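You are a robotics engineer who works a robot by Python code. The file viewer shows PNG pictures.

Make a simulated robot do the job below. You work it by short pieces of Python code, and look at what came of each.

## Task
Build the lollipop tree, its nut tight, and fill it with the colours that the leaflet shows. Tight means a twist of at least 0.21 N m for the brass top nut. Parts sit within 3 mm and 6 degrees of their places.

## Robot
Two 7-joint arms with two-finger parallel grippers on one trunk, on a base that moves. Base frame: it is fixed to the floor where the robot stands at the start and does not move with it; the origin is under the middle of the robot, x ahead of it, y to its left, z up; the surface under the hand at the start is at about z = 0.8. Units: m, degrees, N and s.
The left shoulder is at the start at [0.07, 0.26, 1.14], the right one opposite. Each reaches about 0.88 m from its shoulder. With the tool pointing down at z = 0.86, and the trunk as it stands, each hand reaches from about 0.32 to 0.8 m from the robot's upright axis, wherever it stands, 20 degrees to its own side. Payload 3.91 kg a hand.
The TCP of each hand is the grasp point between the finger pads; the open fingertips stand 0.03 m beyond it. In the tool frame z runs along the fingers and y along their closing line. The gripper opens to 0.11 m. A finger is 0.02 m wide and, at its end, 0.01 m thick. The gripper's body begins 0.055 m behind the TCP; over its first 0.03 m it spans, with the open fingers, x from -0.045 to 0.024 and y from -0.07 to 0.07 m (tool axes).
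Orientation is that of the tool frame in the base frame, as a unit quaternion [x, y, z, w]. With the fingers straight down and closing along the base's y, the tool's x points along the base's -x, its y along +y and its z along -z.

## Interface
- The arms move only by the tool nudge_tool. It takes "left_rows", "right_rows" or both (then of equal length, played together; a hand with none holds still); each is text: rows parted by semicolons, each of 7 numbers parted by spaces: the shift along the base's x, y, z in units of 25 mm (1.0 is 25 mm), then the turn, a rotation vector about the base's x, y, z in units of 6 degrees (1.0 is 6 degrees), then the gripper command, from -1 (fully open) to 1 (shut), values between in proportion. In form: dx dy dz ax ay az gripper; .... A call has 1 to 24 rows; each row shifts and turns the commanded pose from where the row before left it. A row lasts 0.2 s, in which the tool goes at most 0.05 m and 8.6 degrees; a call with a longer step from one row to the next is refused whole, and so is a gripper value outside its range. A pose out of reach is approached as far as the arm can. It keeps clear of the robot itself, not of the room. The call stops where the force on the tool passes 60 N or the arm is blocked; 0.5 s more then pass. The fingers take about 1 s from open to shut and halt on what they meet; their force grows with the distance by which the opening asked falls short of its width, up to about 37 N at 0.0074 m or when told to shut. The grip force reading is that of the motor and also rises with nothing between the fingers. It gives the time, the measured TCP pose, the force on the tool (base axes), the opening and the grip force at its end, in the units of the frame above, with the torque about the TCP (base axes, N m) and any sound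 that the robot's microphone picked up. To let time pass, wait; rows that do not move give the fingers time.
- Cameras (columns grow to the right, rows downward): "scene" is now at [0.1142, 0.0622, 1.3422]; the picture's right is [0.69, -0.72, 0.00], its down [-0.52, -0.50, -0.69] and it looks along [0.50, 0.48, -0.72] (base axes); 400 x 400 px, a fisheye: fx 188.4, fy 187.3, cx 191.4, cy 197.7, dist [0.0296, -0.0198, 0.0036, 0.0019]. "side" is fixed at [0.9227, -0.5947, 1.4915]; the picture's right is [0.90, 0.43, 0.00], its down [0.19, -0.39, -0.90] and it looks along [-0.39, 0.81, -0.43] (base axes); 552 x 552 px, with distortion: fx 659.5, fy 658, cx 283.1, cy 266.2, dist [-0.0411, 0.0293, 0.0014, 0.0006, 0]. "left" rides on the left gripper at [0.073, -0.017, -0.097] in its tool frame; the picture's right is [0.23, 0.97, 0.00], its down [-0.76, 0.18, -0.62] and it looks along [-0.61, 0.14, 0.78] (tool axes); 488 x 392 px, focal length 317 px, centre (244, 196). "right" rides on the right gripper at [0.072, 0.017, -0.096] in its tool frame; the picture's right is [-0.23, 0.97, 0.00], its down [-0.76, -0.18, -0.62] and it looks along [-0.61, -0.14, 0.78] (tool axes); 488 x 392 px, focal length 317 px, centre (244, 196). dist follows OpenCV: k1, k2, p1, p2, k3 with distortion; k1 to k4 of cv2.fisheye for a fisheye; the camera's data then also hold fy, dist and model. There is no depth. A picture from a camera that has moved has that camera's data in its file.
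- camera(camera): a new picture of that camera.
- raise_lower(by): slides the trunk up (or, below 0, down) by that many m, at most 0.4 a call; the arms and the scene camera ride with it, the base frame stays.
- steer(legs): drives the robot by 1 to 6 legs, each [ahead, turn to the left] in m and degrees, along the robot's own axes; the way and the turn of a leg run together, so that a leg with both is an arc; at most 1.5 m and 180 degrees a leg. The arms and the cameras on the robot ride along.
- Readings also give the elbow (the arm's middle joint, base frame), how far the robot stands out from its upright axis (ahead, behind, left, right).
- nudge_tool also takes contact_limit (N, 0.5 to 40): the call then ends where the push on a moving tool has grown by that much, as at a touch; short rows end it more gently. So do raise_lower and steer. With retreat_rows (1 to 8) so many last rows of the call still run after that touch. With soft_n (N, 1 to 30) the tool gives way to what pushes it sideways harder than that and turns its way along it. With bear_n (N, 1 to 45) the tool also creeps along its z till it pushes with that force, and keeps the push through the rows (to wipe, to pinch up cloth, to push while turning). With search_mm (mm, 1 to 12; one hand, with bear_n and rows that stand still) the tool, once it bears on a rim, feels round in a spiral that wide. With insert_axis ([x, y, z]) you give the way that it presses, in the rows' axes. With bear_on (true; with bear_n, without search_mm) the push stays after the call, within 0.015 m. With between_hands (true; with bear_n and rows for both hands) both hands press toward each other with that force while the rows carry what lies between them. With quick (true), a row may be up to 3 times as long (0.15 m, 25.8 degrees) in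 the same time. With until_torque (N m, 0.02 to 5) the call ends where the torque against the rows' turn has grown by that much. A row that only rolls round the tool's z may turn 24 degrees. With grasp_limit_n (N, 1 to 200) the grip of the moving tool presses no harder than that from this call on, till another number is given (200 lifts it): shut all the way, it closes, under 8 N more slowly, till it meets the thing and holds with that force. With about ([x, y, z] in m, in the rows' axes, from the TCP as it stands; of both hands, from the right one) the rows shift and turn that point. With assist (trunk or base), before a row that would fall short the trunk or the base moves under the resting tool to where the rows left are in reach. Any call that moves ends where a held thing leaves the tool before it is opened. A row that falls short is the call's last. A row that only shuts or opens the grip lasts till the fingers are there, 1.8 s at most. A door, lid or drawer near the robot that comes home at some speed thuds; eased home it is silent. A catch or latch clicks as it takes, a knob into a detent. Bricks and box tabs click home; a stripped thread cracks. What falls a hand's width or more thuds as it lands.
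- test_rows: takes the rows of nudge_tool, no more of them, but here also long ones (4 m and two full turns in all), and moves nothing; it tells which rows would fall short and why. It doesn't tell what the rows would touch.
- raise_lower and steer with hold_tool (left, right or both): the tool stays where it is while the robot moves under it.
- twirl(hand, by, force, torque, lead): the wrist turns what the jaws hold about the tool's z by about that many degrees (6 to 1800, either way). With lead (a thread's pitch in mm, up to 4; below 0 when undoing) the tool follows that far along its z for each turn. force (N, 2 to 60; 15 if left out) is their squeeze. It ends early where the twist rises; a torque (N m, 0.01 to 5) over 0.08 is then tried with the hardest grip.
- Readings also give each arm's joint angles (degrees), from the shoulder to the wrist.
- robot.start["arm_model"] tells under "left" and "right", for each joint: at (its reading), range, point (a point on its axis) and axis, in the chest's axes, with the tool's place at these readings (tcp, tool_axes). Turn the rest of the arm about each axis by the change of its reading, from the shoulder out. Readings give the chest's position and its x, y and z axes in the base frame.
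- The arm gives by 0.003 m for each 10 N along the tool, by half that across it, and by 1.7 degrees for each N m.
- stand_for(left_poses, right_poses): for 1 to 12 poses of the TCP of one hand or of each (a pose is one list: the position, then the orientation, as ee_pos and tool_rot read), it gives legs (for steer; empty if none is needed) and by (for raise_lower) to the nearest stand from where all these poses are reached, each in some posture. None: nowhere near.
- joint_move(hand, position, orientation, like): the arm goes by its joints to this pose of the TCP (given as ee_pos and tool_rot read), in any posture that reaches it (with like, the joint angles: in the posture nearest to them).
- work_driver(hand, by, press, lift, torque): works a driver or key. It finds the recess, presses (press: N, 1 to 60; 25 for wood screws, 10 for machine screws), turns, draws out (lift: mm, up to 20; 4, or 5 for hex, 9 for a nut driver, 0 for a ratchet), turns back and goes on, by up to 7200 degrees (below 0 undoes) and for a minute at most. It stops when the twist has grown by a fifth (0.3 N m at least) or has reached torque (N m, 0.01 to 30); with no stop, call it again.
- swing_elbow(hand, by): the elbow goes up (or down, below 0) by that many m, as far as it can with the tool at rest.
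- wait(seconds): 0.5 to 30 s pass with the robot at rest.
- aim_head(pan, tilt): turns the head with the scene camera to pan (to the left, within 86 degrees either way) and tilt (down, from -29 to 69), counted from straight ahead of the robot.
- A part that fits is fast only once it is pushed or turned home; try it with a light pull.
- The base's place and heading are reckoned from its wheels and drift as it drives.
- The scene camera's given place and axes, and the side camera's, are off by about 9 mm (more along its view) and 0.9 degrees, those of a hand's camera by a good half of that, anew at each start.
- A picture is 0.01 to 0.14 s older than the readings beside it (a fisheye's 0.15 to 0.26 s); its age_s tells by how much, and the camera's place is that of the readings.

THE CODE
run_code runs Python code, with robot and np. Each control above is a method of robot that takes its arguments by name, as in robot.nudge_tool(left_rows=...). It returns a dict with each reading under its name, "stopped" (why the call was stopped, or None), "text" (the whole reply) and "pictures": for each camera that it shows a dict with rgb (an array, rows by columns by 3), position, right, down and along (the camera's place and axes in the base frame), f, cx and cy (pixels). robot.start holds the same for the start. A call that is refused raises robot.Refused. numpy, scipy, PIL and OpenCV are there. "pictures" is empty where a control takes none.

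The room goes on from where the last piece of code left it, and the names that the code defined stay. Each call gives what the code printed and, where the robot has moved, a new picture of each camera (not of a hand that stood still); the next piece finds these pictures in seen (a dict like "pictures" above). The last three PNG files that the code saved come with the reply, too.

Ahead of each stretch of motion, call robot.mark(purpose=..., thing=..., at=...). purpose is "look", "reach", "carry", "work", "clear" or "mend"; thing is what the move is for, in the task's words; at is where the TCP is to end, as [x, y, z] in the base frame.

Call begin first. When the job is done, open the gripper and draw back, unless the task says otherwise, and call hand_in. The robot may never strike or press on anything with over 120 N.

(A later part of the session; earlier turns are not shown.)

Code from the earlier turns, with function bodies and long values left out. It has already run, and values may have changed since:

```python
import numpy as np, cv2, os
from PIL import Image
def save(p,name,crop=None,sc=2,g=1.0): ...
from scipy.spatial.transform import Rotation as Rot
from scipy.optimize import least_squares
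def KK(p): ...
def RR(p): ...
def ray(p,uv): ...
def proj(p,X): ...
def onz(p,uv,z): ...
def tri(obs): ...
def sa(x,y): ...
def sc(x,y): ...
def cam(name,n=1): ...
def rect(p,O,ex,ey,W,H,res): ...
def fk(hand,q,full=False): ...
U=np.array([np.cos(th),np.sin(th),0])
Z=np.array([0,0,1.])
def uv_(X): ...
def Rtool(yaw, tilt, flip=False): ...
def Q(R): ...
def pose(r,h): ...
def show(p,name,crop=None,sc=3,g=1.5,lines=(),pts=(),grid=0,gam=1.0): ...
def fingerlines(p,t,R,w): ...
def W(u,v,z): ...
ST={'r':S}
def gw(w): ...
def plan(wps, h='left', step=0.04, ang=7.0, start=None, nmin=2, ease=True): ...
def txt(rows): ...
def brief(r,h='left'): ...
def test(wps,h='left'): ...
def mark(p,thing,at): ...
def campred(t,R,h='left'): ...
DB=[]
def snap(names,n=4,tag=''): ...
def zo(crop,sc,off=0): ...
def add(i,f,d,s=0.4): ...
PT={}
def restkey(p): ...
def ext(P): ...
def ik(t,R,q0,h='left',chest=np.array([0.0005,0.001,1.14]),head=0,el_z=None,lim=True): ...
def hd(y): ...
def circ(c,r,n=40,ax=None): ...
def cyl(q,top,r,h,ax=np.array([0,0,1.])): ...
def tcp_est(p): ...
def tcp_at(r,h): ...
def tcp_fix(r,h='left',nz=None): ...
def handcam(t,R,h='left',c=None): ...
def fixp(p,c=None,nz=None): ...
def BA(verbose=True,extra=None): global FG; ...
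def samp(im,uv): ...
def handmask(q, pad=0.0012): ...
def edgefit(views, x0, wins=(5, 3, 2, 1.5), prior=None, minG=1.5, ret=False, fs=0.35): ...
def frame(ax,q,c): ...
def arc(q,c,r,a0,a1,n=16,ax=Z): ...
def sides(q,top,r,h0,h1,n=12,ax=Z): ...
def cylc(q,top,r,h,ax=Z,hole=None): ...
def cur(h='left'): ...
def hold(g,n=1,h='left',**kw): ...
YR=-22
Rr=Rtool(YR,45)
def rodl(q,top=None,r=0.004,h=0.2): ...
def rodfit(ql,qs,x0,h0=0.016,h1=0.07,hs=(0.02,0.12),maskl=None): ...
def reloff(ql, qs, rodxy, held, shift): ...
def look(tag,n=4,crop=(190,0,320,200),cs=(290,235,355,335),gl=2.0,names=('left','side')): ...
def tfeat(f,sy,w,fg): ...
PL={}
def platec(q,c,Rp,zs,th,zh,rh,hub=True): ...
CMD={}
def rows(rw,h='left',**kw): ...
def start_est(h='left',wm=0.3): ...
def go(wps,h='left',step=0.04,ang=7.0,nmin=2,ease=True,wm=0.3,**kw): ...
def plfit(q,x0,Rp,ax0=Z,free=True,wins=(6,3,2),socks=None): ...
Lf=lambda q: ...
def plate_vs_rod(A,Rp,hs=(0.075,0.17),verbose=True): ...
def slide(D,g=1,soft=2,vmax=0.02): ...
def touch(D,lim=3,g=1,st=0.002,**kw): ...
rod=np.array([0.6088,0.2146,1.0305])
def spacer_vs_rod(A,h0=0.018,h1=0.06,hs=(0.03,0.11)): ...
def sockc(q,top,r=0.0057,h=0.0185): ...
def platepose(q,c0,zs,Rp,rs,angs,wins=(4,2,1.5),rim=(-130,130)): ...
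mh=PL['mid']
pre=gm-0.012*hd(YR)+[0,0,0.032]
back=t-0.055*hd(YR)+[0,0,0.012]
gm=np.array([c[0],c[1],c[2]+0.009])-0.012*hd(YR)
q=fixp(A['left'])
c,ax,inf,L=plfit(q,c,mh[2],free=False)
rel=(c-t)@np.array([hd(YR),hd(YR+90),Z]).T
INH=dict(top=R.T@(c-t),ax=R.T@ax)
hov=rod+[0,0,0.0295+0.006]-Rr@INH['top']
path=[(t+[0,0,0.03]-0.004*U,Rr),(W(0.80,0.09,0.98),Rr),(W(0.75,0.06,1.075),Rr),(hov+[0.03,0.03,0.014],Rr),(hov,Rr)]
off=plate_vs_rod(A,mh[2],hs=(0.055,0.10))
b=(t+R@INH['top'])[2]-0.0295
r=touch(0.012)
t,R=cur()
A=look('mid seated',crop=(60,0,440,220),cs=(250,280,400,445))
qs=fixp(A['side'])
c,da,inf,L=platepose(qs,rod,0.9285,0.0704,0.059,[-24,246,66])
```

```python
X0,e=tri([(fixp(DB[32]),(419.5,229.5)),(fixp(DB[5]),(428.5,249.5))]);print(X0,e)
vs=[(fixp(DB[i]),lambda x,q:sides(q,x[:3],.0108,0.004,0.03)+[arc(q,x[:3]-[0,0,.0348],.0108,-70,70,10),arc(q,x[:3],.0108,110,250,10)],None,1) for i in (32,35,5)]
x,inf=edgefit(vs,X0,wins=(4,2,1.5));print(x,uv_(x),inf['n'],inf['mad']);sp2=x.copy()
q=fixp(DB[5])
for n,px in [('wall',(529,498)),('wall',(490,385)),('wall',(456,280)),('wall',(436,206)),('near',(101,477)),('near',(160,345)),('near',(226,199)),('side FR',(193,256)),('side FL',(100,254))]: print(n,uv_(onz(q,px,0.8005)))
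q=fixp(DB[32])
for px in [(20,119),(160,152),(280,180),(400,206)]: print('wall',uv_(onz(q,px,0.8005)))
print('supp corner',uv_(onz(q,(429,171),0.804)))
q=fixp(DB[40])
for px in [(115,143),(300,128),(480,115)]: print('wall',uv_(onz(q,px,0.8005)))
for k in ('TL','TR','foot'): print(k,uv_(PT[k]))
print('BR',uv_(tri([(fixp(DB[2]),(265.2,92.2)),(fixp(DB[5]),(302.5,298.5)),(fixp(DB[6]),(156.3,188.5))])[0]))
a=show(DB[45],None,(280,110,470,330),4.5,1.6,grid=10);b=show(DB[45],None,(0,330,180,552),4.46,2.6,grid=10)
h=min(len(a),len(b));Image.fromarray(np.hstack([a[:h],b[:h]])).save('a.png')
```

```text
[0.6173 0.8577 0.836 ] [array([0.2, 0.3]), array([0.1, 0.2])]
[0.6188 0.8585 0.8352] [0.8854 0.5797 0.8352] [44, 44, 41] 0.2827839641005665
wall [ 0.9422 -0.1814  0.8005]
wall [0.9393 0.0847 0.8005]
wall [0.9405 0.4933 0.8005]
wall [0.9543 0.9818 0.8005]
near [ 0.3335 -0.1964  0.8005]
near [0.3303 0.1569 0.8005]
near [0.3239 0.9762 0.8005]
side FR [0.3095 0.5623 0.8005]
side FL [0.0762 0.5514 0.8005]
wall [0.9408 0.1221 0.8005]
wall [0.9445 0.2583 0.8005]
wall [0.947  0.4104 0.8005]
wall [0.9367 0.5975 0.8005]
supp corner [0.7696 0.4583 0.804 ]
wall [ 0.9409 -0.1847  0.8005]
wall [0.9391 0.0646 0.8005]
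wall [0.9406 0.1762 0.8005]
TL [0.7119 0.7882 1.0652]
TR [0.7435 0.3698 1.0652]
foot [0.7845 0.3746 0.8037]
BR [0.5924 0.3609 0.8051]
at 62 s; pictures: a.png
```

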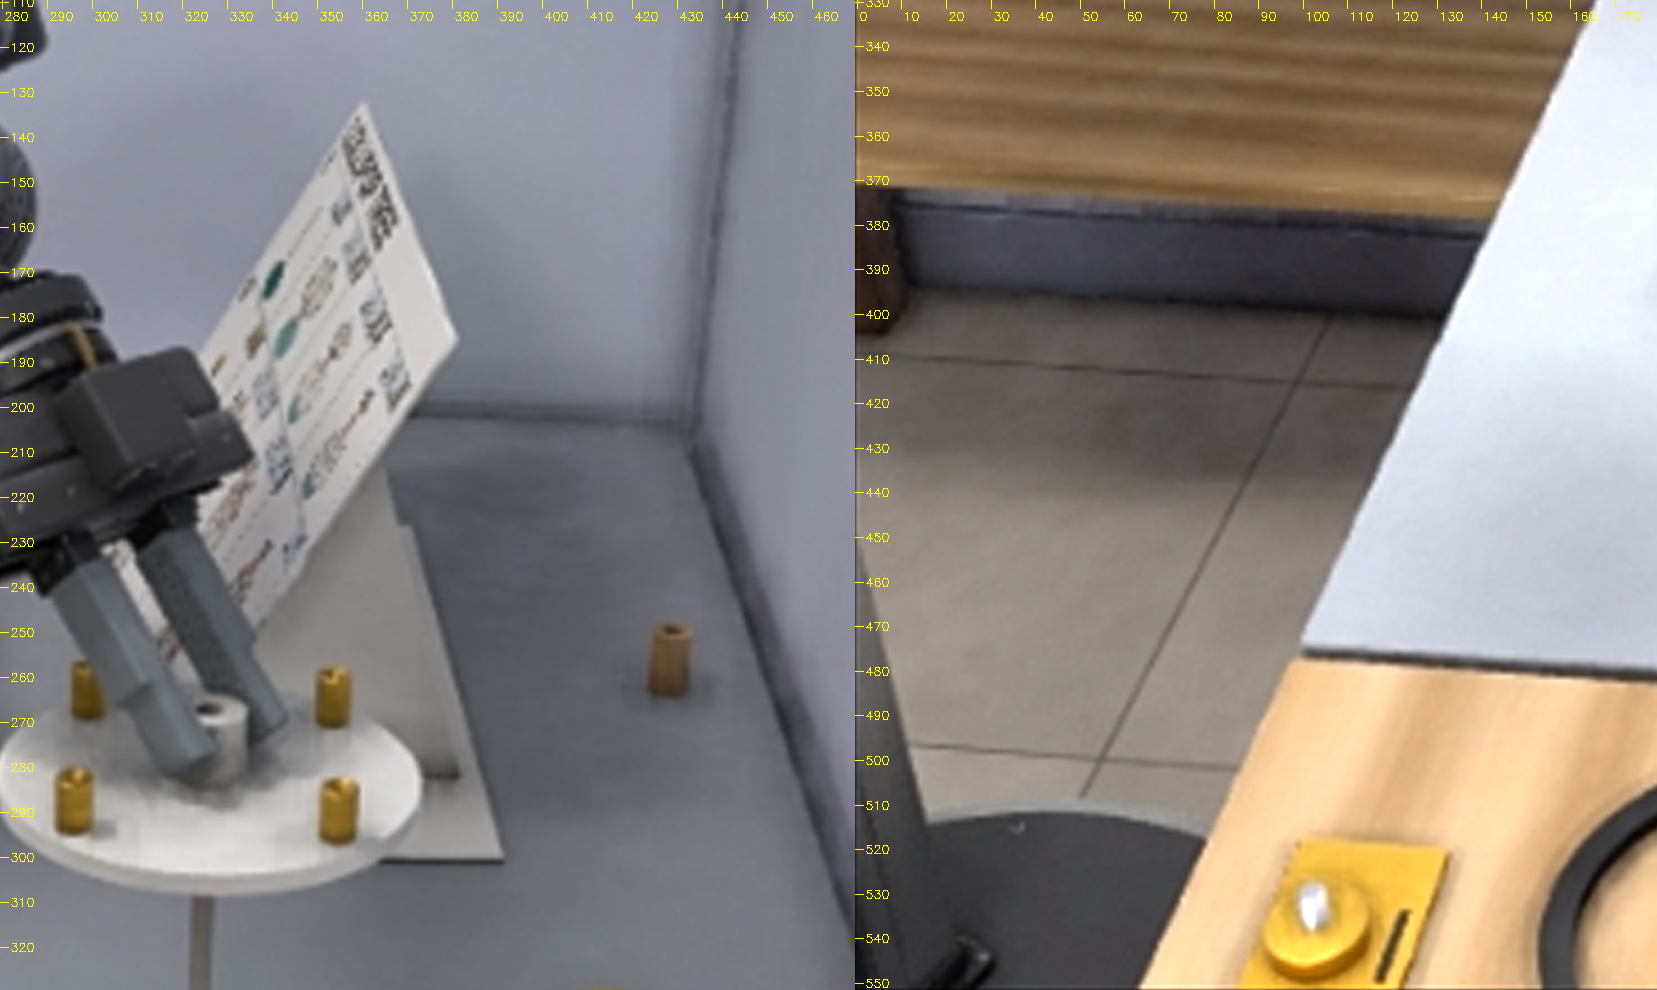

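```python
q=fixp(DB[45])
for n,px in [('col',(0.5,452)),('col',(15,512)),('col',(22,535)),('chest corner',(66,277)),('chest bottom',(0,315)),('chest top',(50,150))]:
    d=ray(q,px);o=q['position'];s=-(o[:2]@d[:2])/(d[:2]@d[:2]);X=o+s*d;print(n,X,np.hypot(*X[:2]))
for y in (0.15,0.19):
    d=ray(q,(66,277));o=q['position'];print('chest corner if y',y,o+d*(y-o[1])/d[1])
for z in (0.2,0.25,0.3): X=onz(q,(45,511),z);print('base rim',z,X,np.hypot(*X[:2]))
# obstacle cloud
def grid(O,a,b,n,m): return (O+np.linspace(0,1,n)[:,None,None]*a+np.linspace(0,1,m)[None,:,None]*b).reshape(-1,3)
BRc=W(0.5924,0.3609,0.805);LEAF=np.vstack([grid(PT['TR'],PT['TL']-PT['TR'],BRc-PT['TR'],44,32),grid(W(0.77,0.458,0.804),W(-0.02,0.25,0),W(-0.07,0,0.18),26,18)])
def segd(P,a,b):
    d=b-a;s=np.clip((P-a)@d/(d@d),0,1);return np.linalg.norm(P-a-s[:,None]*d,axis=1).min()
def boxd(P,t,R,lo,hi):
    L=(P-t)@R;return np.linalg.norm(np.maximum(np.maximum(np.array(lo)-L,L-np.array(hi)),0),axis=1).min()
HB=[((-.024,-.062,-.11),(.024,.062,-.055)),((-.046,-.025,-.115),(0,.025,-.055)),((.066,-.035,-.135),(.105,0,-.095)),((0.03,-.03,-.15),(.1,0,-.11)),((-.011,-.04,-.055),(.011,.04,.03))]
def armclear(qj,t,R,P,h='left',chest=None,head=0):
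    Rb=Rot.from_euler('z',head,degrees=True).as_matrix();p,Rt,pts,ax=fk(h,qj,True);pts=pts@Rb.T+chest;ax=ax@Rb.T
    caps=[(pts[1],pts[3],.06),(pts[3],pts[4],.047),(pts[4]-.03*ax[4],pts[4]+.03*ax[4],.052),(pts[5]-.025*ax[5],pts[5]+.025*ax[5],.048),(pts[5],t-0.11*R[:,2],.04)]
    dl=min(segd(P,a,b)-r for a,b,r in caps);dh=min(boxd(P,t,R,lo,hi) for lo,hi in HB)
    umax=max(max(a@U,b@U)+r for a,b,r in caps)
    cs=np.array([[x,y,z] for lo,hi in HB for x in(lo[0],hi[0]) for y in(lo[1],hi[1]) for z in(lo[2],hi[2])])@R.T+t
    return dl,dh,0.95-max(umax,(cs@U).max()),pts
res=[]
for au,av,hrel in [(0.12,0.2,-21),(0.15,0.2,-21),(0.15,0.2,-40),(0.12,0.2,-45),(0.15,0.15,-45),(0.1,0.23,-50),(0.17,0.22,-35)]:
  for dz in (0.1,0.2):
    for tilt in (8,15):
        chest=W(au,av,1.14+dz);head=21+hrel;R=Rtool(21,tilt);t=sp2+[0,0,0.008]-0.016*np.sin(np.radians(tilt))*U
        best=None
        for ez in (1.45,1.3):
            qj,e,pts=ik(t,R,np.array([100,60,-110,60,-20,30,100.]),chest=chest,head=head,el_z=ez)
            qj,e,pts=ik(t,R,qj,chest=chest,head=head)
            dl,dh,dw,pts=armclear(qj,t,R,LEAF,chest=chest,head=head)
            print(au,av,hrel,dz,tilt,ez,qj.round(),'e %.1f link %.3f hand %.3f wall %.3f'%(e,dl,dh,dw),'elz %.2f'%pts[3][2])
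```

```text
col [0.0272 0.0385 0.6242] 0.04717868109211814
col [0.0274 0.0387 0.4678] 0.04740117288533651
col [0.029  0.0408 0.4018] 0.05007066365003865
chest corner [0.1485 0.154  0.9739] 0.21397285094591495
chest bottom [0.059  0.0761 0.9148] 0.09633153061460849
chest top [0.1525 0.1567 1.2005] 0.21867130568992735
chest corner if y 0.15 [0.1527 0.15   0.9767]
chest corner if y 0.19 [0.1112 0.19   0.9492]
base rim 0.2 [-0.1428  0.2423  0.2   ] 0.28122364338928185
base rim 0.25 [-0.1013  0.2097  0.25  ] 0.23289508021578242
base rim 0.3 [-0.0598  0.1772  0.3   ] 0.18697295701060454
0.12 0.2 -21 0.1 8 1.45 [  92.   46. -147.   52.  -35.   27.  133.] e 0.0 link 0.025 hand 0.046 wall 0.027 elz 1.23
0.12 0.2 -21 0.1 8 1.3 [  92.   46. -147.   52.  -35.   27.  133.] e 0.0 link 0.025 hand 0.046 wall 0.027 elz 1.23
0.12 0.2 -21 0.1 15 1.45 [  95.   51. -147.   62.  -30.   15.  135.] e 0.0 link 0.002 hand 0.031 wall 0.039 elz 1.24
0.12 0.2 -21 0.1 15 1.3 [  96.   51. -147.   62.  -30.   15.  135.] e 0.0 link 0.002 hand 0.031 wall 0.039 elz 1.24
0.12 0.2 -21 0.2 8 1.45 [  73.   38. -147.   31.  -22.   35.  140.] e 0.0 link 0.015 hand 0.046 wall 0.029 elz 1.22
0.12 0.2 -21 0.2 8 1.3 [  73.   38. -147.   31.  -22.   35.  140.] e 0.0 link 0.015 hand 0.046 wall 0.029 elz 1.22
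0.12 0.2 -21 0.2 15 1.45 [  77.   44. -147.   45.  -17.   20.  142.] e 0.0 link -0.006 hand 0.031 wall 0.039 elz 1.25
0.12 0.2 -21 0.2 15 1.3 [  77.   44. -147.   45.  -17.   20.  142.] e 0.0 link -0.006 hand 0.031 wall 0.039 elz 1.25
0.15 0.2 -21 0.1 8 1.45 [  97.   51. -147.   63.  -36.   19.  134.] e 0.0 link 0.031 hand 0.046 wall 0.028 elz 1.24
0.15 0.2 -21 0.1 8 1.3 [  97.   51. -147.   63.  -36.   19.  134.] e 0.0 link 0.031 hand 0.046 wall 0.028 elz 1.24
0.15 0.2 -21 0.1 15 1.45 [  99.   55. -147.   72.  -32.    8.  135.] e 0.0 link 0.008 hand 0.031 wall 0.039 elz 1.25
0.15 0.2 -21 0.1 15 1.3 [  99.   55. -147.   72.  -32.    8.  135.] e 0.0 link 0.008 hand 0.031 wall 0.039 elz 1.25
0.15 0.2 -21 0.2 8 1.45 [  79.   44. -147.   48.  -23.   24.  140.] e 0.0 link 0.024 hand 0.046 wall 0.029 elz 1.26
0.15 0.2 -21 0.2 8 1.3 [  79.   44. -147.   48.  -23.   24.  140.] e 0.0 link 0.024 hand 0.046 wall 0.029 elz 1.26
0.15 0.2 -21 0.2 15 1.45 [  81.   48. -147.   57.  -18.   12.  141.] e 0.0 link 0.002 hand 0.031 wall 0.039 elz 1.27
0.15 0.2 -21 0.2 15 1.3 [  81.   48. -147.   57.  -18.   12.  141.] e 0.0 link 0.002 hand 0.031 wall 0.039 elz 1.27
0.15 0.2 -40 0.1 8 1.45 [ 111.   87. -147.   73.  -49.    7.  120.] e 0.0 link 0.049 hand 0.046 wall 0.024 elz 1.23
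0.15 0.2 -40 0.1 8 1.3 [ 111.   87. -147.   73.  -49.    7.  120.] e 0.0 link 0.049 hand 0.046 wall 0.024 elz 1.23
0.15 0.2 -40 0.1 15 1.45 [-56. 117. -30.  84.   6.   7. 154.] e 0.0 link 0.003 hand 0.031 wall 0.039 elz 1.30
0.15 0.2 -40 0.1 15 1.3 [-49. 111. -26.  84.  -5.   8. 146.] e 0.0 link 0.005 hand 0.031 wall 0.039 elz 1.30
0.15 0.2 -40 0.2 8 1.45 [  78.   74. -147.   63.  -17.   16.  138.] e 0.0 link 0.033 hand 0.046 wall 0.029 elz 1.29
0.15 0.2 -40 0.2 8 1.3 [  78.   74. -147.   63.  -17.   16.  138.] e 0.0 link 0.033 hand 0.046 wall 0.029 elz 1.29
0.15 0.2 -40 0.2 15 1.45 [  79.   77. -147.   69.  -12.    6.  137.] e 0.0 link 0.010 hand 0.031 wall 0.039 elz 1.30
0.15 0.2 -40 0.2 15 1.3 [  79.   77. -147.   69.  -12.    6.  137.] e 0.0 link 0.010 hand 0.031 wall 0.039 elz 1.30
0.12 0.2 -45 0.1 8 1.45 [-58. 111. -30.  71.   3.  23. 155.] e 0.0 link 0.017 hand 0.046 wall 0.029 elz 1.28
0.12 0.2 -45 0.1 8 1.3 [-58. 111. -30.  71.   3.  23. 155.] e 0.0 link 0.017 hand 0.046 wall 0.029 elz 1.28
0.12 0.2 -45 0.1 15 1.45 [-52. 111. -35.  77.   6.  12. 154.] e 0.0 link -0.003 hand 0.031 wall 0.039 elz 1.29
0.12 0.2 -45 0.1 15 1.3 [-52. 110. -35.  77.   6.  12. 154.] e 0.0 link -0.003 hand 0.031 wall 0.039 elz 1.29
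0.12 0.2 -45 0.2 8 1.45 [  70.   75. -147.   55.  -10.   23.  142.] e 0.0 link 0.023 hand 0.046 wall 0.029 elz 1.28
0.12 0.2 -45 0.2 8 1.3 [  70.   75. -147.   55.  -10.   23.  142.] e 0.0 link 0.023 hand 0.046 wall 0.029 elz 1.28
0.12 0.2 -45 0.2 15 1.45 [  72.   79. -147.   62.   -7.   12.  141.] e 0.0 link 0.001 hand 0.031 wall 0.039 elz 1.29
0.12 0.2 -45 0.2 15 1.3 [  72.   79. -147.   62.   -6.   12.  141.] e 0.0 link 0.001 hand 0.031 wall 0.039 elz 1.29
0.15 0.15 -45 0.1 8 1.45 [-46. 106. -42.  72.   3.  23. 149.] e 0.0 link 0.020 hand 0.046 wall 0.029 elz 1.28
0.15 0.15 -45 0.1 8 1.3 [-46. 106. -42.  72.   4.  23. 149.] e 0.0 link 0.020 hand 0.046 wall 0.029 elz 1.28
0.15 0.15 -45 0.1 15 1.45 [-37. 106. -50.  77.   8.  13. 147.] e 0.0 link -0.002 hand 0.031 wall 0.039 elz 1.29
0.15 0.15 -45 0.1 15 1.3 [-37. 106. -50.  77.   7.  13. 147.] e 0.0 link -0.002 hand 0.031 wall 0.039 elz 1.29
0.15 0.15 -45 0.2 8 1.45 [  65.   80. -147.   56.   -5.   23.  141.] e 0.0 link 0.023 hand 0.046 wall 0.029 elz 1.28
0.15 0.15 -45 0.2 8 1.3 [  66.   80. -147.   56.   -4.   23.  141.] e 0.0 link 0.023 hand 0.046 wall 0.029 elz 1.28
0.15 0.15 -45 0.2 15 1.45 [  66.   83. -147.   62.    0.   13.  140.] e 0.0 link 0.001 hand 0.031 wall 0.039 elz 1.29
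0.15 0.15 -45 0.2 15 1.3 [  66.   83. -147.   62.    0.   13.  140.] e 0.0 link 0.001 hand 0.031 wall 0.039 elz 1.29
0.1 0.23 -50 0.1 8 1.45 [-53. 108. -35.  70.   3.  24. 156.] e 0.0 link 0.016 hand 0.046 wall 0.029 elz 1.28
0.1 0.23 -50 0.1 8 1.3 [-53. 108. -35.  70.   3.  24. 156.] e 0.0 link 0.016 hand 0.046 wall 0.029 elz 1.28
0.1 0.23 -50 0.1 15 1.45 [-46. 107. -42.  76.   6.  13. 155.] e 0.0 link -0.005 hand 0.031 wall 0.039 elz 1.29
0.1 0.23 -50 0.1 15 1.3 [-46. 108. -42.  76.   6.  13. 155.] e 0.0 link -0.005 hand 0.031 wall 0.039 elz 1.29
0.1 0.23 -50 0.2 8 1.45 [  66.   77. -147.   53.   -6.   24.  147.] e 0.0 link 0.019 hand 0.046 wall 0.029 elz 1.28
0.1 0.23 -50 0.2 8 1.3 [  66.   77. -147.   53.   -6.   25.  147.] e 0.0 link 0.019 hand 0.046 wall 0.029 elz 1.28
0.1 0.23 -50 0.2 15 1.45 [  68.   81. -147.   61.   -3.   13.  146.] e 0.0 link -0.001 hand 0.031 wall 0.039 elz 1.29
0.1 0.23 -50 0.2 15 1.3 [  68.   81. -147.   61.   -3.   13.  146.] e 0.0 link -0.001 hand 0.031 wall 0.039 elz 1.29
0.17 0.22 -35 0.1 8 1.45 [ 108.   79. -147.   80.  -45.    5.  128.] e 0.0 link 0.049 hand 0.046 wall 0.026 elz 1.24
0.17 0.22 -35 0.1 8 1.3 [ 108.   79. -147.   80.  -45.    5.  128.] e 0.0 link 0.049 hand 0.046 wall 0.026 elz 1.24
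0.17 0.22 -35 0.1 15 1.45 [ 111.   84. -147.   86.  -42.   -5.  127.] e 0.0 link 0.025 hand 0.031 wall 0.039 elz 1.24
0.17 0.22 -35 0.1 15 1.3 [ 111.   84. -147.   86.  -42.   -5.  127.] e 0.0 link 0.025 hand 0.031 wall 0.039 elz 1.24
0.17 0.22 -35 0.2 8 1.45 [  83.   68. -147.   69.  -22.   10.  138.] e 0.0 link 0.038 hand 0.046 wall 0.029 elz 1.29
0.17 0.22 -35 0.2 8 1.3 [  83.   68. -147.   69.  -22.   10.  138.] e 0.0 link 0.038 hand 0.046 wall 0.029 elz 1.29
0.17 0.22 -35 0.2 15 1.45 [  83.   72. -147.   75.  -17.    0.  138.] e 0.0 link 0.016 hand 0.031 wall 0.039 elz 1.30
0.17 0.22 -35 0.2 15 1.3 [  83.   71. -147.   75.  -17.    0.  138.] e 0.0 link 0.016 hand 0.031 wall 0.039 elz 1.30
at 62 s; pictures: none, as the robot has not moved
```

```python
for au,av,hrel,dz in [(0.19,0.21,-35,0.12),(0.19,0.21,-45,0.12),(0.19,0.21,-35,0.2),(0.19,0.21,-25,0.12)]:
    for tilt in (4,8):
        chest=W(au,av,1.14+dz);head=21+hrel;R=Rtool(21,tilt);t=sp2+[0,0,0.010]-0.018*np.sin(np.radians(tilt))*U
        for ez in (1.35,1.22,1.15):
            qj,e,pts=ik(t,R,np.array([80,80,-110,70,-50,10,120.]),chest=chest,head=head,el_z=ez)
            qj,e,pts=ik(t,R,qj,chest=chest,head=head)
            dl,dh,dw,pts=armclear(qj,t,R,LEAF,chest=chest,head=head)
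            print(au,av,hrel,dz,tilt,ez,qj.round(),'e %.1f link %.3f hand %.3f wall %.3f'%(e,dl,dh,dw),'elz %.2f'%pts[3][2])
t,R=cur();back=t-0.05*hd(YR)+[0,0,0.04];trav=np.array([0.35,0.47,1.10]);Rt=Rtool(20,6)
path=[(t-0.012*hd(YR)+[0,0,0.016],Rr),(back,Rr),(np.array([0.45,0.36,1.06]),Rtool(-5,25)),(trav,Rt)]
test(path)
```

```text
0.19 0.21 -35 0.12 4 1.35 [ 104.   78. -147.   78.  -45.    8.  128.] e 0.0 link 0.065 hand 0.056 wall 0.011 elz 1.26
0.19 0.21 -35 0.12 4 1.22 [ 60.  82. -89.  75. -58.   1. 119.] e 0.0 link 0.061 hand 0.056 wall 0.009 elz 1.22
0.19 0.21 -35 0.12 4 1.15 [ 11.  73. -14.  69. -78. -16. 106.] e 0.0 link 0.023 hand 0.056 wall 0.007 elz 1.15
0.19 0.21 -35 0.12 8 1.35 [ 106.   82. -147.   82.  -43.    3.  128.] e 0.0 link 0.052 hand 0.046 wall 0.026 elz 1.26
0.19 0.21 -35 0.12 8 1.22 [ 46.  84. -74.  80. -55.  -3. 120.] e 0.0 link 0.053 hand 0.046 wall 0.024 elz 1.22
0.19 0.21 -35 0.12 8 1.15 [  1.  73.  -6.  75. -73. -17. 108.] e 0.0 link 0.019 hand 0.046 wall 0.022 elz 1.15
0.19 0.21 -45 0.12 4 1.35 [-51. 111. -37.  84.   2.  16. 152.] e 0.0 link 0.046 hand 0.056 wall 0.020 elz 1.32
0.19 0.21 -45 0.12 4 1.22 [ 113.  100. -140.   78.  -58.    0.  115.] e 0.0 link 0.060 hand 0.056 wall 0.008 elz 1.22
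0.19 0.21 -45 0.12 4 1.15 [ 143.  111. -145.   72.  -78.  -16.  103.] e 0.0 link 0.022 hand 0.056 wall 0.007 elz 1.15
0.19 0.21 -45 0.12 8 1.35 [-48. 111. -40.  87.   4.  10. 152.] e 0.0 link 0.035 hand 0.046 wall 0.029 elz 1.32
0.19 0.21 -45 0.12 8 1.22 [ 108.  103. -135.   82.  -55.   -4.  116.] e 0.0 link 0.052 hand 0.046 wall 0.023 elz 1.22
0.19 0.21 -45 0.12 8 1.15 [ 137.  113. -140.   78.  -73.  -17.  104.] e 0.0 link 0.018 hand 0.046 wall 0.022 elz 1.15
0.19 0.21 -35 0.2 4 1.35 [  83.   69. -147.   69.  -25.   13.  137.] e 0.0 link 0.056 hand 0.056 wall 0.014 elz 1.30
0.19 0.21 -35 0.2 4 1.22 [ 26.  71. -49.  61. -59.  -6. 106.] e 0.0 link 0.061 hand 0.056 wall 0.007 elz 1.22
0.19 0.21 -35 0.2 4 1.15 [ 10.  58.   2.  54. -75. -32.  86.] e 0.0 link 0.017 hand 0.056 wall 0.006 elz 1.15
0.19 0.21 -35 0.2 8 1.35 [  84.   72. -147.   73.  -23.    7.  136.] e 0.0 link 0.043 hand 0.046 wall 0.028 elz 1.30
0.19 0.21 -35 0.2 8 1.22 [ 16.  73. -40.  67. -55.  -9. 108.] e 0.0 link 0.052 hand 0.046 wall 0.022 elz 1.22
0.19 0.21 -35 0.2 8 1.15 [  3.  59.   3.  61. -71. -30.  89.] e 0.0 link 0.013 hand 0.046 wall 0.021 elz 1.15
0.19 0.21 -25 0.12 4 1.35 [  98.   60. -147.   73.  -39.   14.  135.] e 0.0 link 0.056 hand 0.056 wall 0.013 elz 1.26
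0.19 0.21 -25 0.12 4 1.22 [  81.   66. -111.   69.  -58.    4.  121.] e 0.0 link 0.060 hand 0.056 wall 0.010 elz 1.22
0.19 0.21 -25 0.12 4 1.15 [ 50.  63. -53.  62. -78. -16. 106.] e 0.0 link 0.023 hand 0.056 wall 0.007 elz 1.15
0.19 0.21 -25 0.12 8 1.35 [ 100.   62. -147.   78.  -37.    8.  135.] e 0.0 link 0.043 hand 0.046 wall 0.028 elz 1.27
0.19 0.21 -25 0.12 8 1.22 [  79.   68. -109.   74.  -54.   -0.  123.] e 0.0 link 0.052 hand 0.046 wall 0.025 elz 1.22
0.19 0.21 -25 0.12 8 1.15 [ 45.  66. -51.  69. -73. -17. 108.] e 0.0 link 0.019 hand 0.046 wall 0.022 elz 1.15
left hand would fall short: row 4 (row 4: joint 1, 3, 5 at its end (1 is at the shoulder); short by 0.027 m and 5.0 degrees; another posture of the arm reaches the last pose; with assist the robot looks for a place from which the rows are in reach)
at 62 s; pictures: scene, side
```

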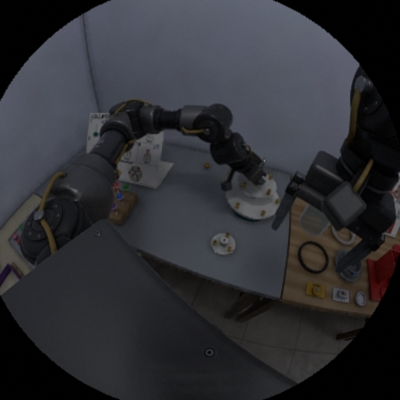

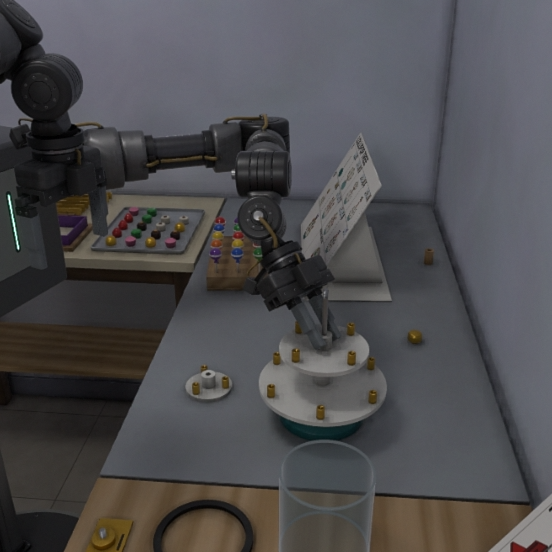

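```python
def asif(au,av,hrel,dz):
    Rb=Rot.from_euler('z',21+hrel,degrees=True).as_matrix();o=W(au,av,dz)
    return lambda t,R:(Rb.T@(t-o),Rb.T@R)
t,R=cur();back=t-0.05*hd(YR)+[0,0,0.04]
for stand in [(0.19,0.21,-35,0.15),(0.19,0.21,-25,0.15),(0.19,0.21,-35,0.2)]:
    f=asif(*stand);trav=np.array([0.40,0.46,1.15-stand[3]]);Rt=Rtool(10,15)
    R2=Rtool(21,8);g=sp2+[0,0,0.010]-0.0025*U
    path=[(t-0.012*hd(YR)+[0,0,0.016],Rr),(back,Rr),(trav,Rt)]
    more=[f(W(0.86,0.575,1.14),R2),f(g+[0,0,0.15],R2),f(g,R2),f(g+[0,0,0.15],R2),f(W(0.86,0.575,1.15),R2),(trav,Rt)]
    print(stand,f(W(0.86,0.575,1.14),R2)[0]);test(path+more)
```

```text
(0.19, 0.21, -35, 0.15) [0.3395 0.6833 0.99  ]
left hand would fall short: row 4, 5, 6, 8 (row 4: joint 3, 5 at its end (1 is at the shoulder); short by 0.19 m and 21.0 degrees; another posture of the arm reaches the last pose; with assist the robot looks for a place from which the rows are in reach)
(0.19, 0.21, -25, 0.15) [0.453 0.614 0.99 ]
every row is in reach
(0.19, 0.21, -35, 0.2) [0.3395 0.6833 0.94  ]
left hand would fall short: row 4, 5 (row 4: joint 3, 5 at its end (1 is at the shoulder); short by 0.163 m and 19.0 degrees; another posture of the arm reaches the last pose; with assist the robot looks for a place from which the rows are in reach)
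at 62 s; pictures: scene, side
```

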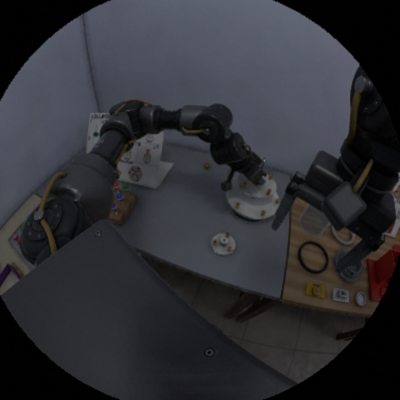

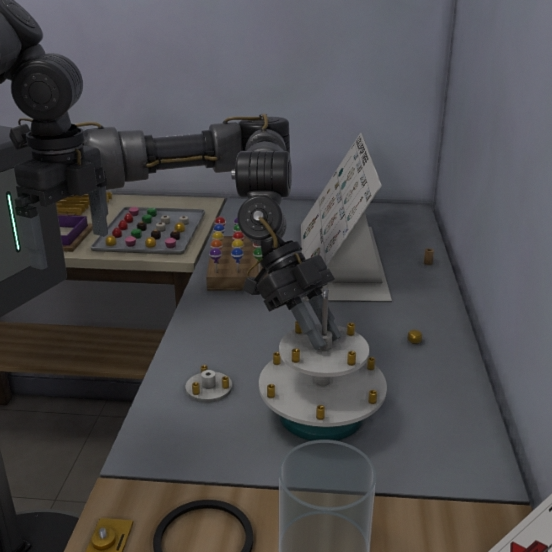

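```python
for stand in [(0.19,0.22,-21,0.15),(0.19,0.22,-24,0.15),(0.19,0.22,-18,0.15),(0.17,0.2,-21,0.15),(0.2,0.22,-21,0.13)]:
    f=asif(*stand);trav=np.array([0.42,0.46,1.15-stand[3]]);Rt=Rtool(10,15)
    path=[(t-0.012*hd(YR)+[0,0,0.016],Rr),(back,Rr),(trav,Rt)]
    more=[f(W(0.86,0.575,1.14),R2),f(g+[0,0,0.15],R2),f(g,R2),f(g+[0,0,0.15],R2),f(W(0.86,0.575,1.15),R2),(trav,Rt)]
    print(stand);test(path+more)
    chest=W(stand[0],stand[1],1.14+stand[3]);head=21+stand[2]
    for ez in (1.35,1.22,1.17):
        qj,e,pts=ik(g,R2,np.array([80,60,-110,70,-50,10,120.]),chest=chest,head=head,el_z=ez);qj,e,pts=ik(g,R2,qj,chest=chest,head=head)
        dl,dh,dw,pts=armclear(qj,g,R2,LEAF,chest=chest,head=head);print('   ',qj.round(),'e %.1f link %.3f hand %.3f wall %.3f'%(e,dl,dh,dw),'elz %.2f'%pts[3][2])
trav=np.array([0.42,0.46,1.0])
mark('clear','middle plate',trav)
r=hold(gw(0.046),1)
r=go([(t-0.012*hd(YR)+[0,0,0.016],Rr),(back,Rr),(trav,Rt)])
A=snap(['left','side','scene'],6,'before drive')
```

```text
(0.19, 0.22, -21, 0.15)
every row is in reach
    [  93.   52. -147.   72.  -32.   10.  139.] e 0.0 link 0.039 hand 0.046 wall 0.029 elz 1.28
    [  73.   59. -103.   67.  -54.   -2.  120.] e 0.0 link 0.052 hand 0.046 wall 0.024 elz 1.22
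    [ 54.  58. -65.  62. -68. -16. 107.] e 0.0 link 0.029 hand 0.046 wall 0.022 elz 1.17
(0.19, 0.22, -24, 0.15)
every row is in reach
    [  94.   58. -147.   75.  -32.    9.  138.] e 0.0 link 0.041 hand 0.046 wall 0.029 elz 1.28
    [ 70.  65. -99.  70. -55.  -3. 120.] e 0.0 link 0.053 hand 0.046 wall 0.024 elz 1.22
    [ 48.  63. -58.  66. -68. -16. 108.] e 0.0 link 0.030 hand 0.046 wall 0.022 elz 1.17
(0.19, 0.22, -18, 0.15)
every row is in reach
    [  92.   47. -147.   69.  -31.   12.  140.] e 0.0 link 0.036 hand 0.046 wall 0.029 elz 1.27
    [  75.   54. -106.   64.  -54.    0.  120.] e 0.0 link 0.051 hand 0.046 wall 0.024 elz 1.22
    [ 58.  54. -69.  59. -68. -15. 106.] e 0.0 link 0.029 hand 0.046 wall 0.022 elz 1.17
(0.17, 0.2, -21, 0.15)
every row is in reach
    [  91.   51. -147.   64.  -31.   16.  137.] e 0.0 link 0.034 hand 0.046 wall 0.029 elz 1.27
    [  74.   57. -107.   58.  -53.    4.  116.] e 0.0 link 0.048 hand 0.046 wall 0.023 elz 1.22
    [ 56.  56. -64.  52. -68. -14.  99.] e 0.0 link 0.027 hand 0.046 wall 0.021 elz 1.17
(0.2, 0.22, -21, 0.13)
every row is in reach
    [  97.   55. -147.   77.  -35.    8.  139.] e 0.0 link 0.041 hand 0.046 wall 0.029 elz 1.27
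    [  78.   62. -108.   73.  -55.   -2.  124.] e 0.0 link 0.053 hand 0.046 wall 0.025 elz 1.22
    [ 58.  62. -71.  69. -68. -14. 113.] e 0.0 link 0.031 hand 0.046 wall 0.023 elz 1.17
t=62.4 left stop: None pos [0.5986 0.2197 0.9612] uv [ 0.6376 -0.0094] F [-1.7, 0.2, -0.4] T [0.03, -0.04, 0.03] w 0.0464 gf 0.0 q [91.0, 47.2, -86.8, 117.3, -60.1, -29.7, 129.8] el [0.3498, 0.5175, 1.1484] chest [0.0, 0.001, 1.1389]
    ["left joints allow a turn about the tool's z of: [300.0, -40.0]"]
t=64.9 left stop: None pos [0.42   0.4589 1.001 ] uv [0.5566 0.2779] F [-0.6, -0.5, -0.2] T [0.01, 0.0, -0.02] w 0.0464 gf 0.0 q [142.3, 69.9, -128.2, 127.8, -82.7, 6.5, 153.8] el [0.1794, 0.6068, 1.2479] chest [0.0002, 0.0007, 1.1382]
    ["left joints allow a turn about the tool's z of: [320.0, -10.0]"]
    err mm [ 0.  -1.1  1. ] deg [-0.04  0.01 -0.06]
ids {'left': 48, 'side': 49, 'scene': 50}
at 65 s; pictures: scene, left, side
```

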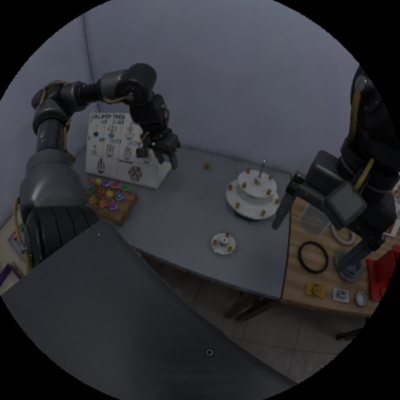

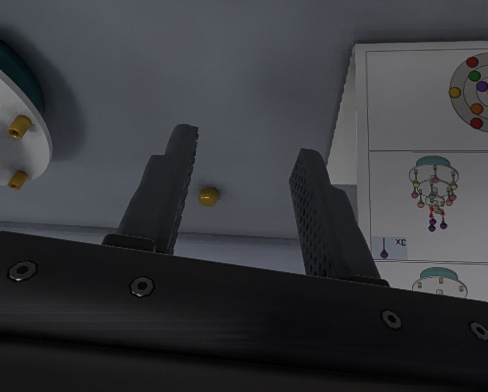

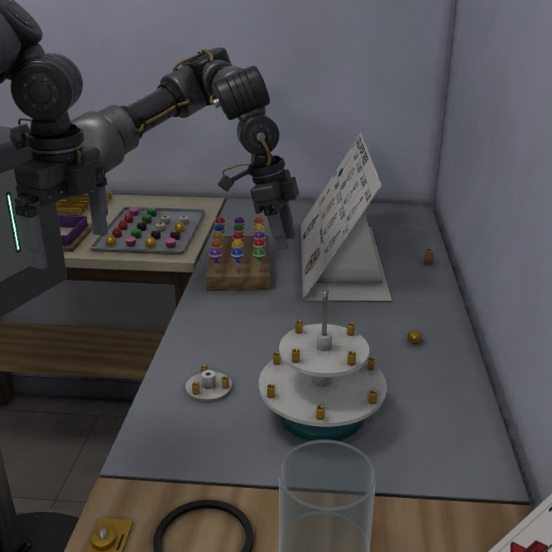

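```python
mark('reach','third spacer',g)
r=robot.raise_lower(by=0.15);ST['r']=r;brief(r);print(r['left_ee_pos'],r['right_ee_pos'])
assert r['left_ee_pos'][2]>1.135
r=robot.steer(legs=[[0,70],[0.282,0],[0,-71]]);ST['r']=r;brief(r);print(r['robot x, y, heading'],uv_([*r['robot x, y, heading'][:2],0]))
for h in('left','right'): CMD[h]=list(pose(r,h))
A=snap(['left','side','scene'],6,'stand B')
for k in ('side','scene'): print(A[k]['position'],A[k]['along'])
def world_lines(q):
    L=cyl(q,sp2,.0108,.035)+cyl(q,np.r_[PT['nut'][:2],0.82],.014,.014)+cyl(q,rod,.004,.08)+[arc(q,np.r_[rod[:2],0.8635],.1023,-178,178,60),arc(q,np.r_[PL['small'][:2],0.807],.0402,-178,178,60)]
    L.append(proj(q,np.array([BRc+(PT['TR']-BRc)*s for s in np.linspace(0,1,9)]+[PT['TR']+(PT['TL']-PT['TR'])*s for s in np.linspace(0,1,9)])))
    return L
q=fixp(A['scene']);show(q,'a.png',(40,100,340,320),5,1.8,world_lines(q),grid=10)
q=fixp(A['left']);show(q,'b.png',(0,0,488,300),3,1.8,world_lines(q)[:8]+world_lines(q)[-1:],grid=10)
```

```text
t=67.4 left stop: None pos [0.4215 0.4607 1.1514] uv [0.5586 0.279 ] F [0.0, 0.1, -0.4] T [0.02, 0.0, -0.01] w 0.0464 gf 0.0 q [141.9, 70.0, -127.9, 127.9, -82.8, 6.2, 153.8] el [0.175, 0.6057, 1.3995] chest [0.0003, 0.0005, 1.2901]
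[0.4215, 0.4607, 1.1514] [0.3178, 0.0114, 1.2979]
t=76.0 left stop: None pos [0.5459 0.707  1.1515] uv [0.763  0.4644] F [0.0, 0.4, 0.3] T [0.0, 0.0, 0.04] w 0.0464 gf 0.2 q [141.7, 69.9, -127.5, 127.8, -83.0, 6.3, 153.8] el [0.3102, 0.8651, 1.4001] chest [0.1093, 0.2633, 1.2895]
[0.1112, 0.2635, -2.1] [0.1982 0.2061 0.    ]
ids {'left': 51, 'side': 52, 'scene': 53}
[ 0.9227 -0.5947  1.4915] [-0.3916  0.8117 -0.4334]
[0.2254 0.3219 1.4918] [ 0.5127  0.4618 -0.7238]
at 76 s; pictures: scene, right, left, side, a.png, b.png
```

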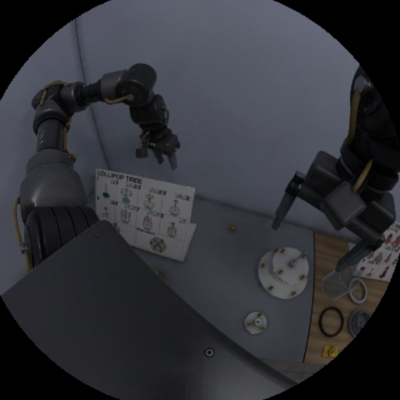

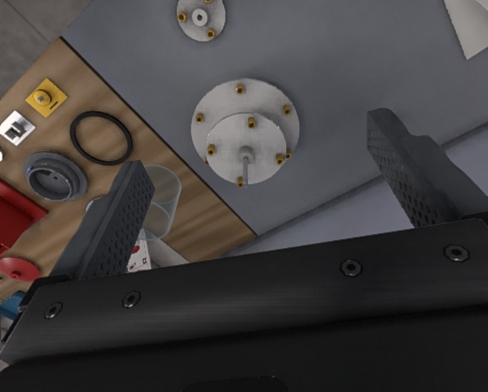

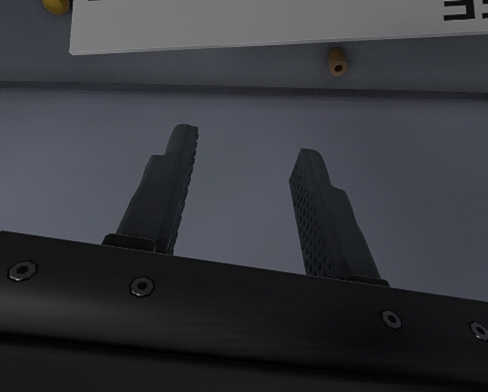

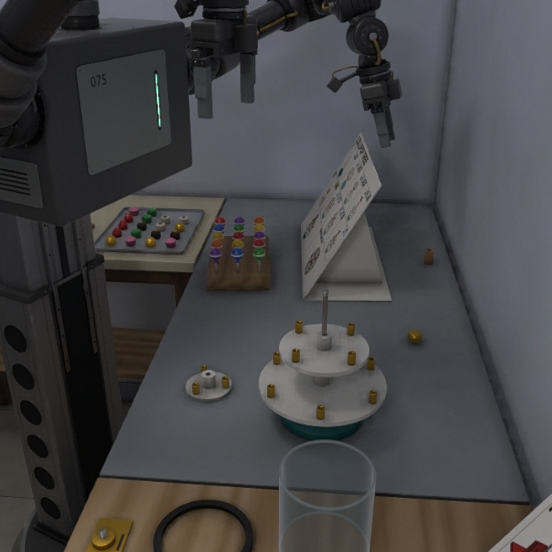

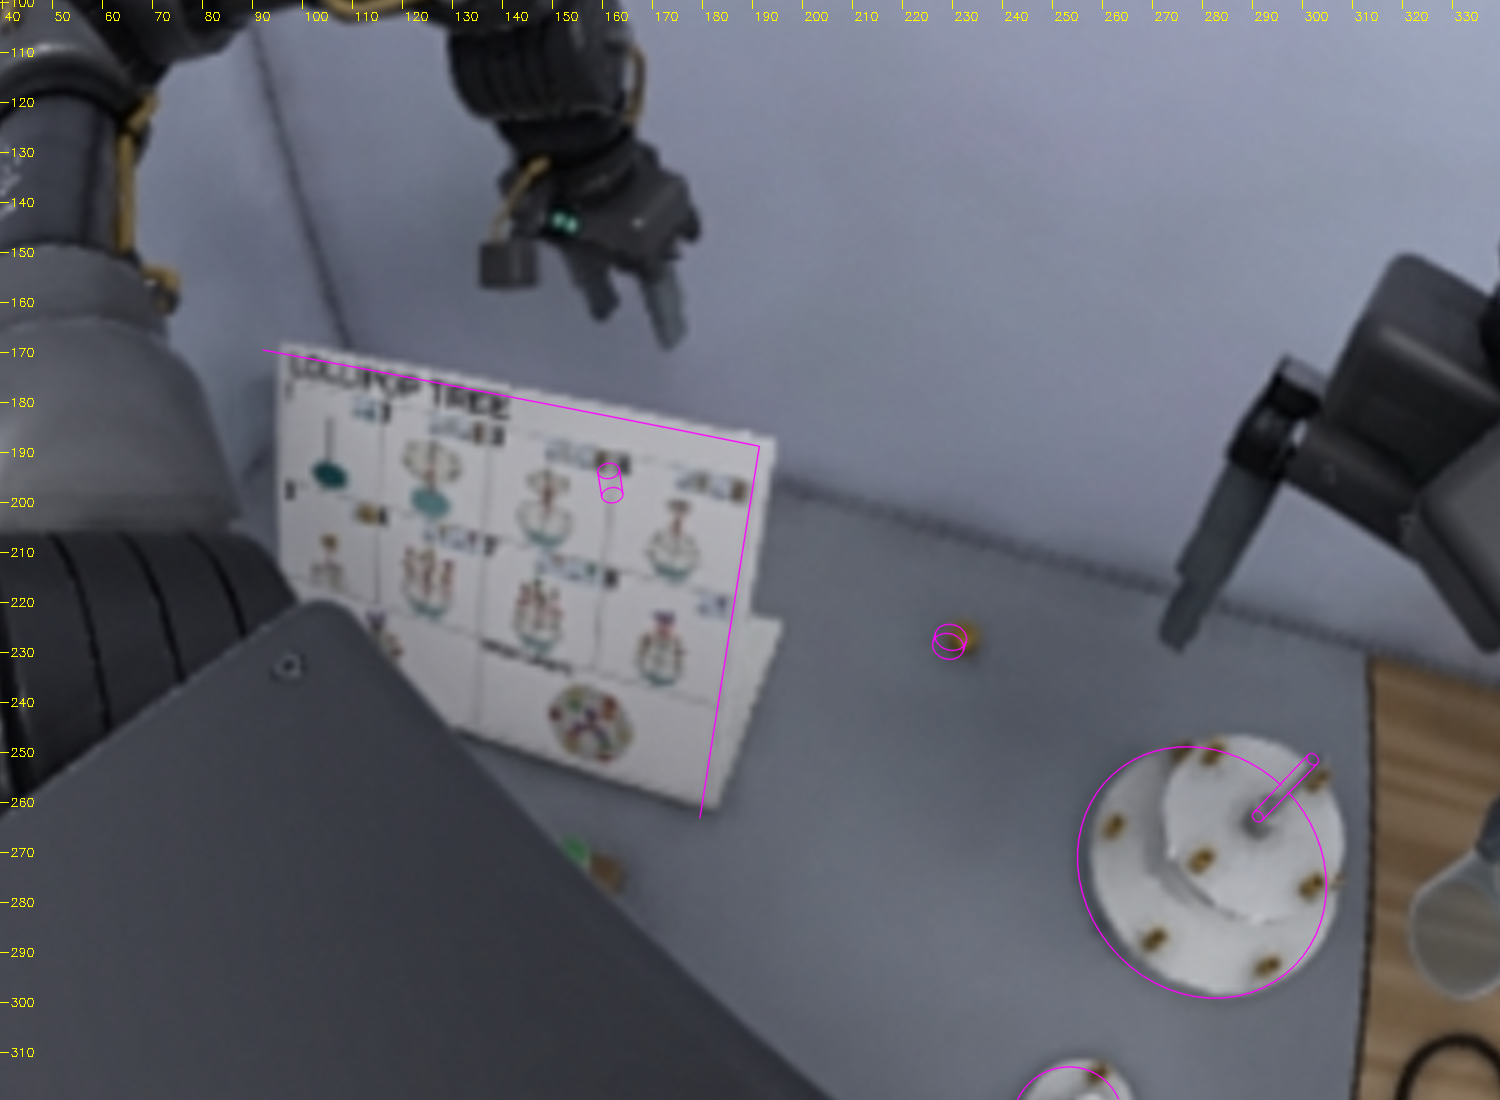

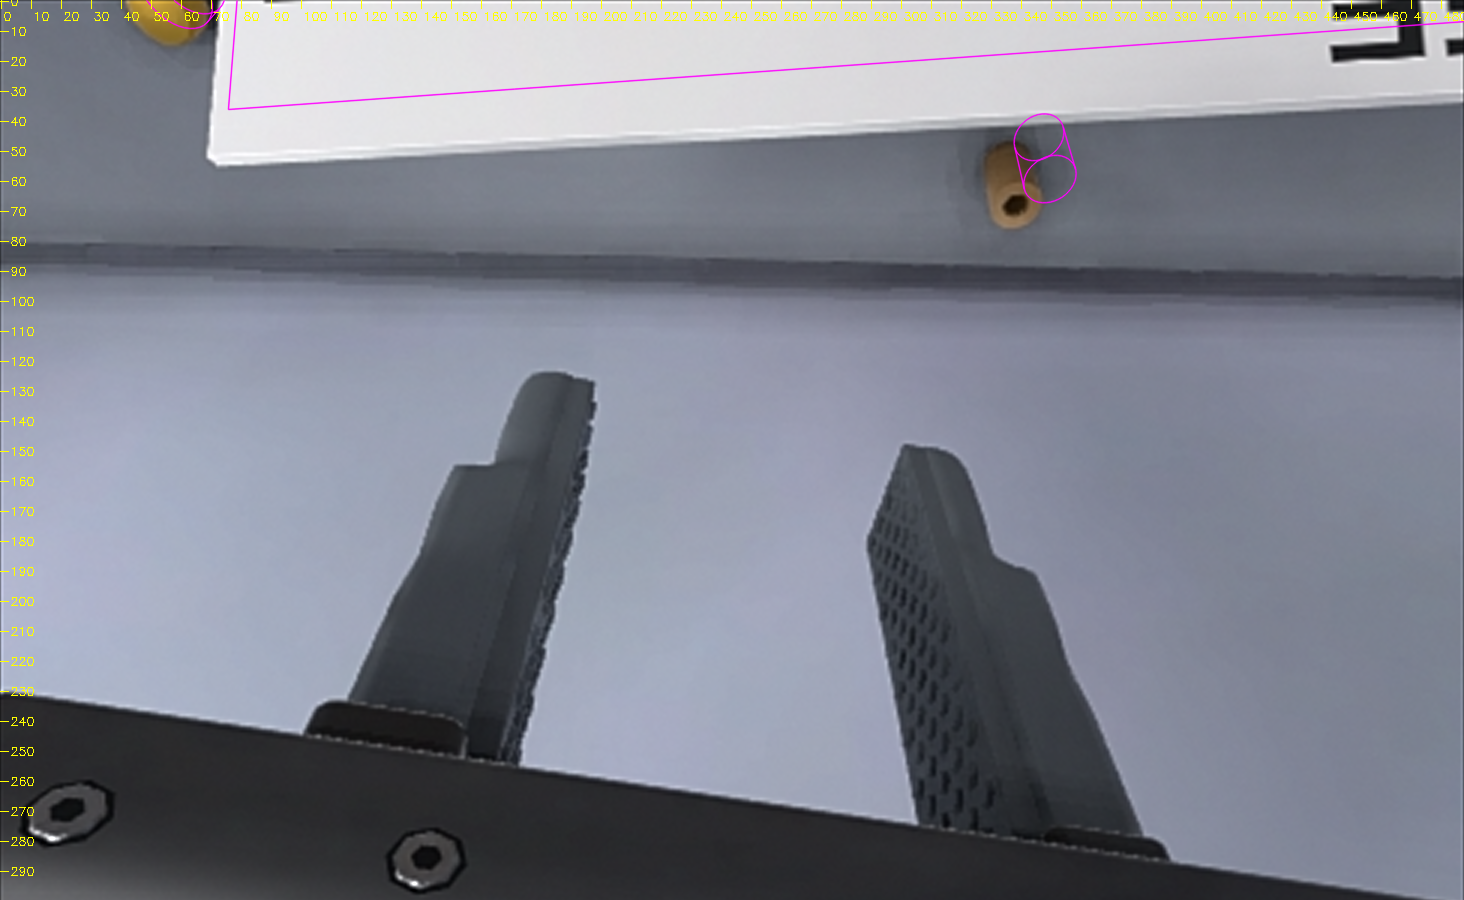

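```python
ODO=np.zeros(3)
def w2o(X,o=None):
    o=ODO if o is None else o;return np.array(X)@Rot.from_euler('z',o[2]).as_matrix().T+[o[0],o[1],0]
def o2w(X,o=None):
    o=ODO if o is None else o;return (np.array(X)-[o[0],o[1],0])@Rot.from_euler('z',o[2]).as_matrix()
def fitodo(obs,o0):
    def f(o): return np.concatenate([(proj(q,w2o(X,o))-uv)/s for q,X,uv,s in obs])
    s=least_squares(f,o0,loss='soft_l1',x_scale=0.001);print('odo',s.x[:2]*1000,np.degrees(s.x[2]),'res',s.fun.round(1));return s.x
ql,qc=fixp(A['left']),fixp(A['scene']);za=zo((40,100),5);zb=zo((0,0),3)
sock=lambda a,r,z:np.r_[rod[:2],z]+r*hd(a)
obs=[(ql,sp2,zb(1015,205),0.7),(ql,PT['TR'],zb(209,158),3),(qc,PT['TR'],za(775,438),.6),(qc,PT['TL'],za(279,343),.6),(qc,PT['nut'],za(962,638),.4),(qc,PT['foot'],za(783,622),.6),(qc,PT['fc'],za(591,723),.5),(qc,PT['L02'],za(576,849),.7),
 (qc,sock(111,.09,.876),za(1114,826),.5),(qc,sock(171,.09,.876),za(1155,940),.5),(qc,sock(231,.09,.876),za(1267,966),.5),(qc,sock(156.5,.059,.941),za(1202,861),.5),(qc,sock(246.5,.059,.941),za(1312,886),.5),(qc,sock(66.5,.059,.941),za(1213,752),.5)]
ODO=fitodo(obs,ODO);print(w2o(sp2),w2o(rod))
qs=fixp(A['side']);t,R=cur();Rw=Rot.from_euler('z',-ODO[2]).as_matrix()@R
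show(qs,'a.png',(320,40,440,200),7,1.6,fingerlines(qs,o2w(t),Rw,0.0464),grid=10)
for px in [(0,88),(240,92.5),(480,99)]: print('wall foot',uv_(o2w(onz(ql,px,0.8005))))
for px in [(0,81),(240,85.5),(480,91.5)]: print('table edge',uv_(o2w(onz(ql,px,0.8005))))
```

```text
odo [5.3116 1.3553] -0.7058117128110061 res [ 0.3  0.3 -0.9  0.5  1.1  0.6  0.9 -0.8  0.2  0.2 -0.1  0.2 -1.1  0.8 -2.4  2.  -0.6 -0.  -0.7 -0.3  0.4 -0.1 -0.  -0.6  0.3 -0.3  0.1  0.2]
[0.6347 0.8521 0.8352] [0.6167 0.2084 1.0305]
wall foot [0.9563 0.0518 0.8005]
wall foot [0.9516 0.4458 0.8005]
wall foot [0.9507 0.8127 0.8005]
table edge [0.9432 0.0603 0.8005]
table edge [0.939  0.446  0.8005]
table edge [0.9377 0.8052 0.8005]
at 76 s; pictures: a.png
```

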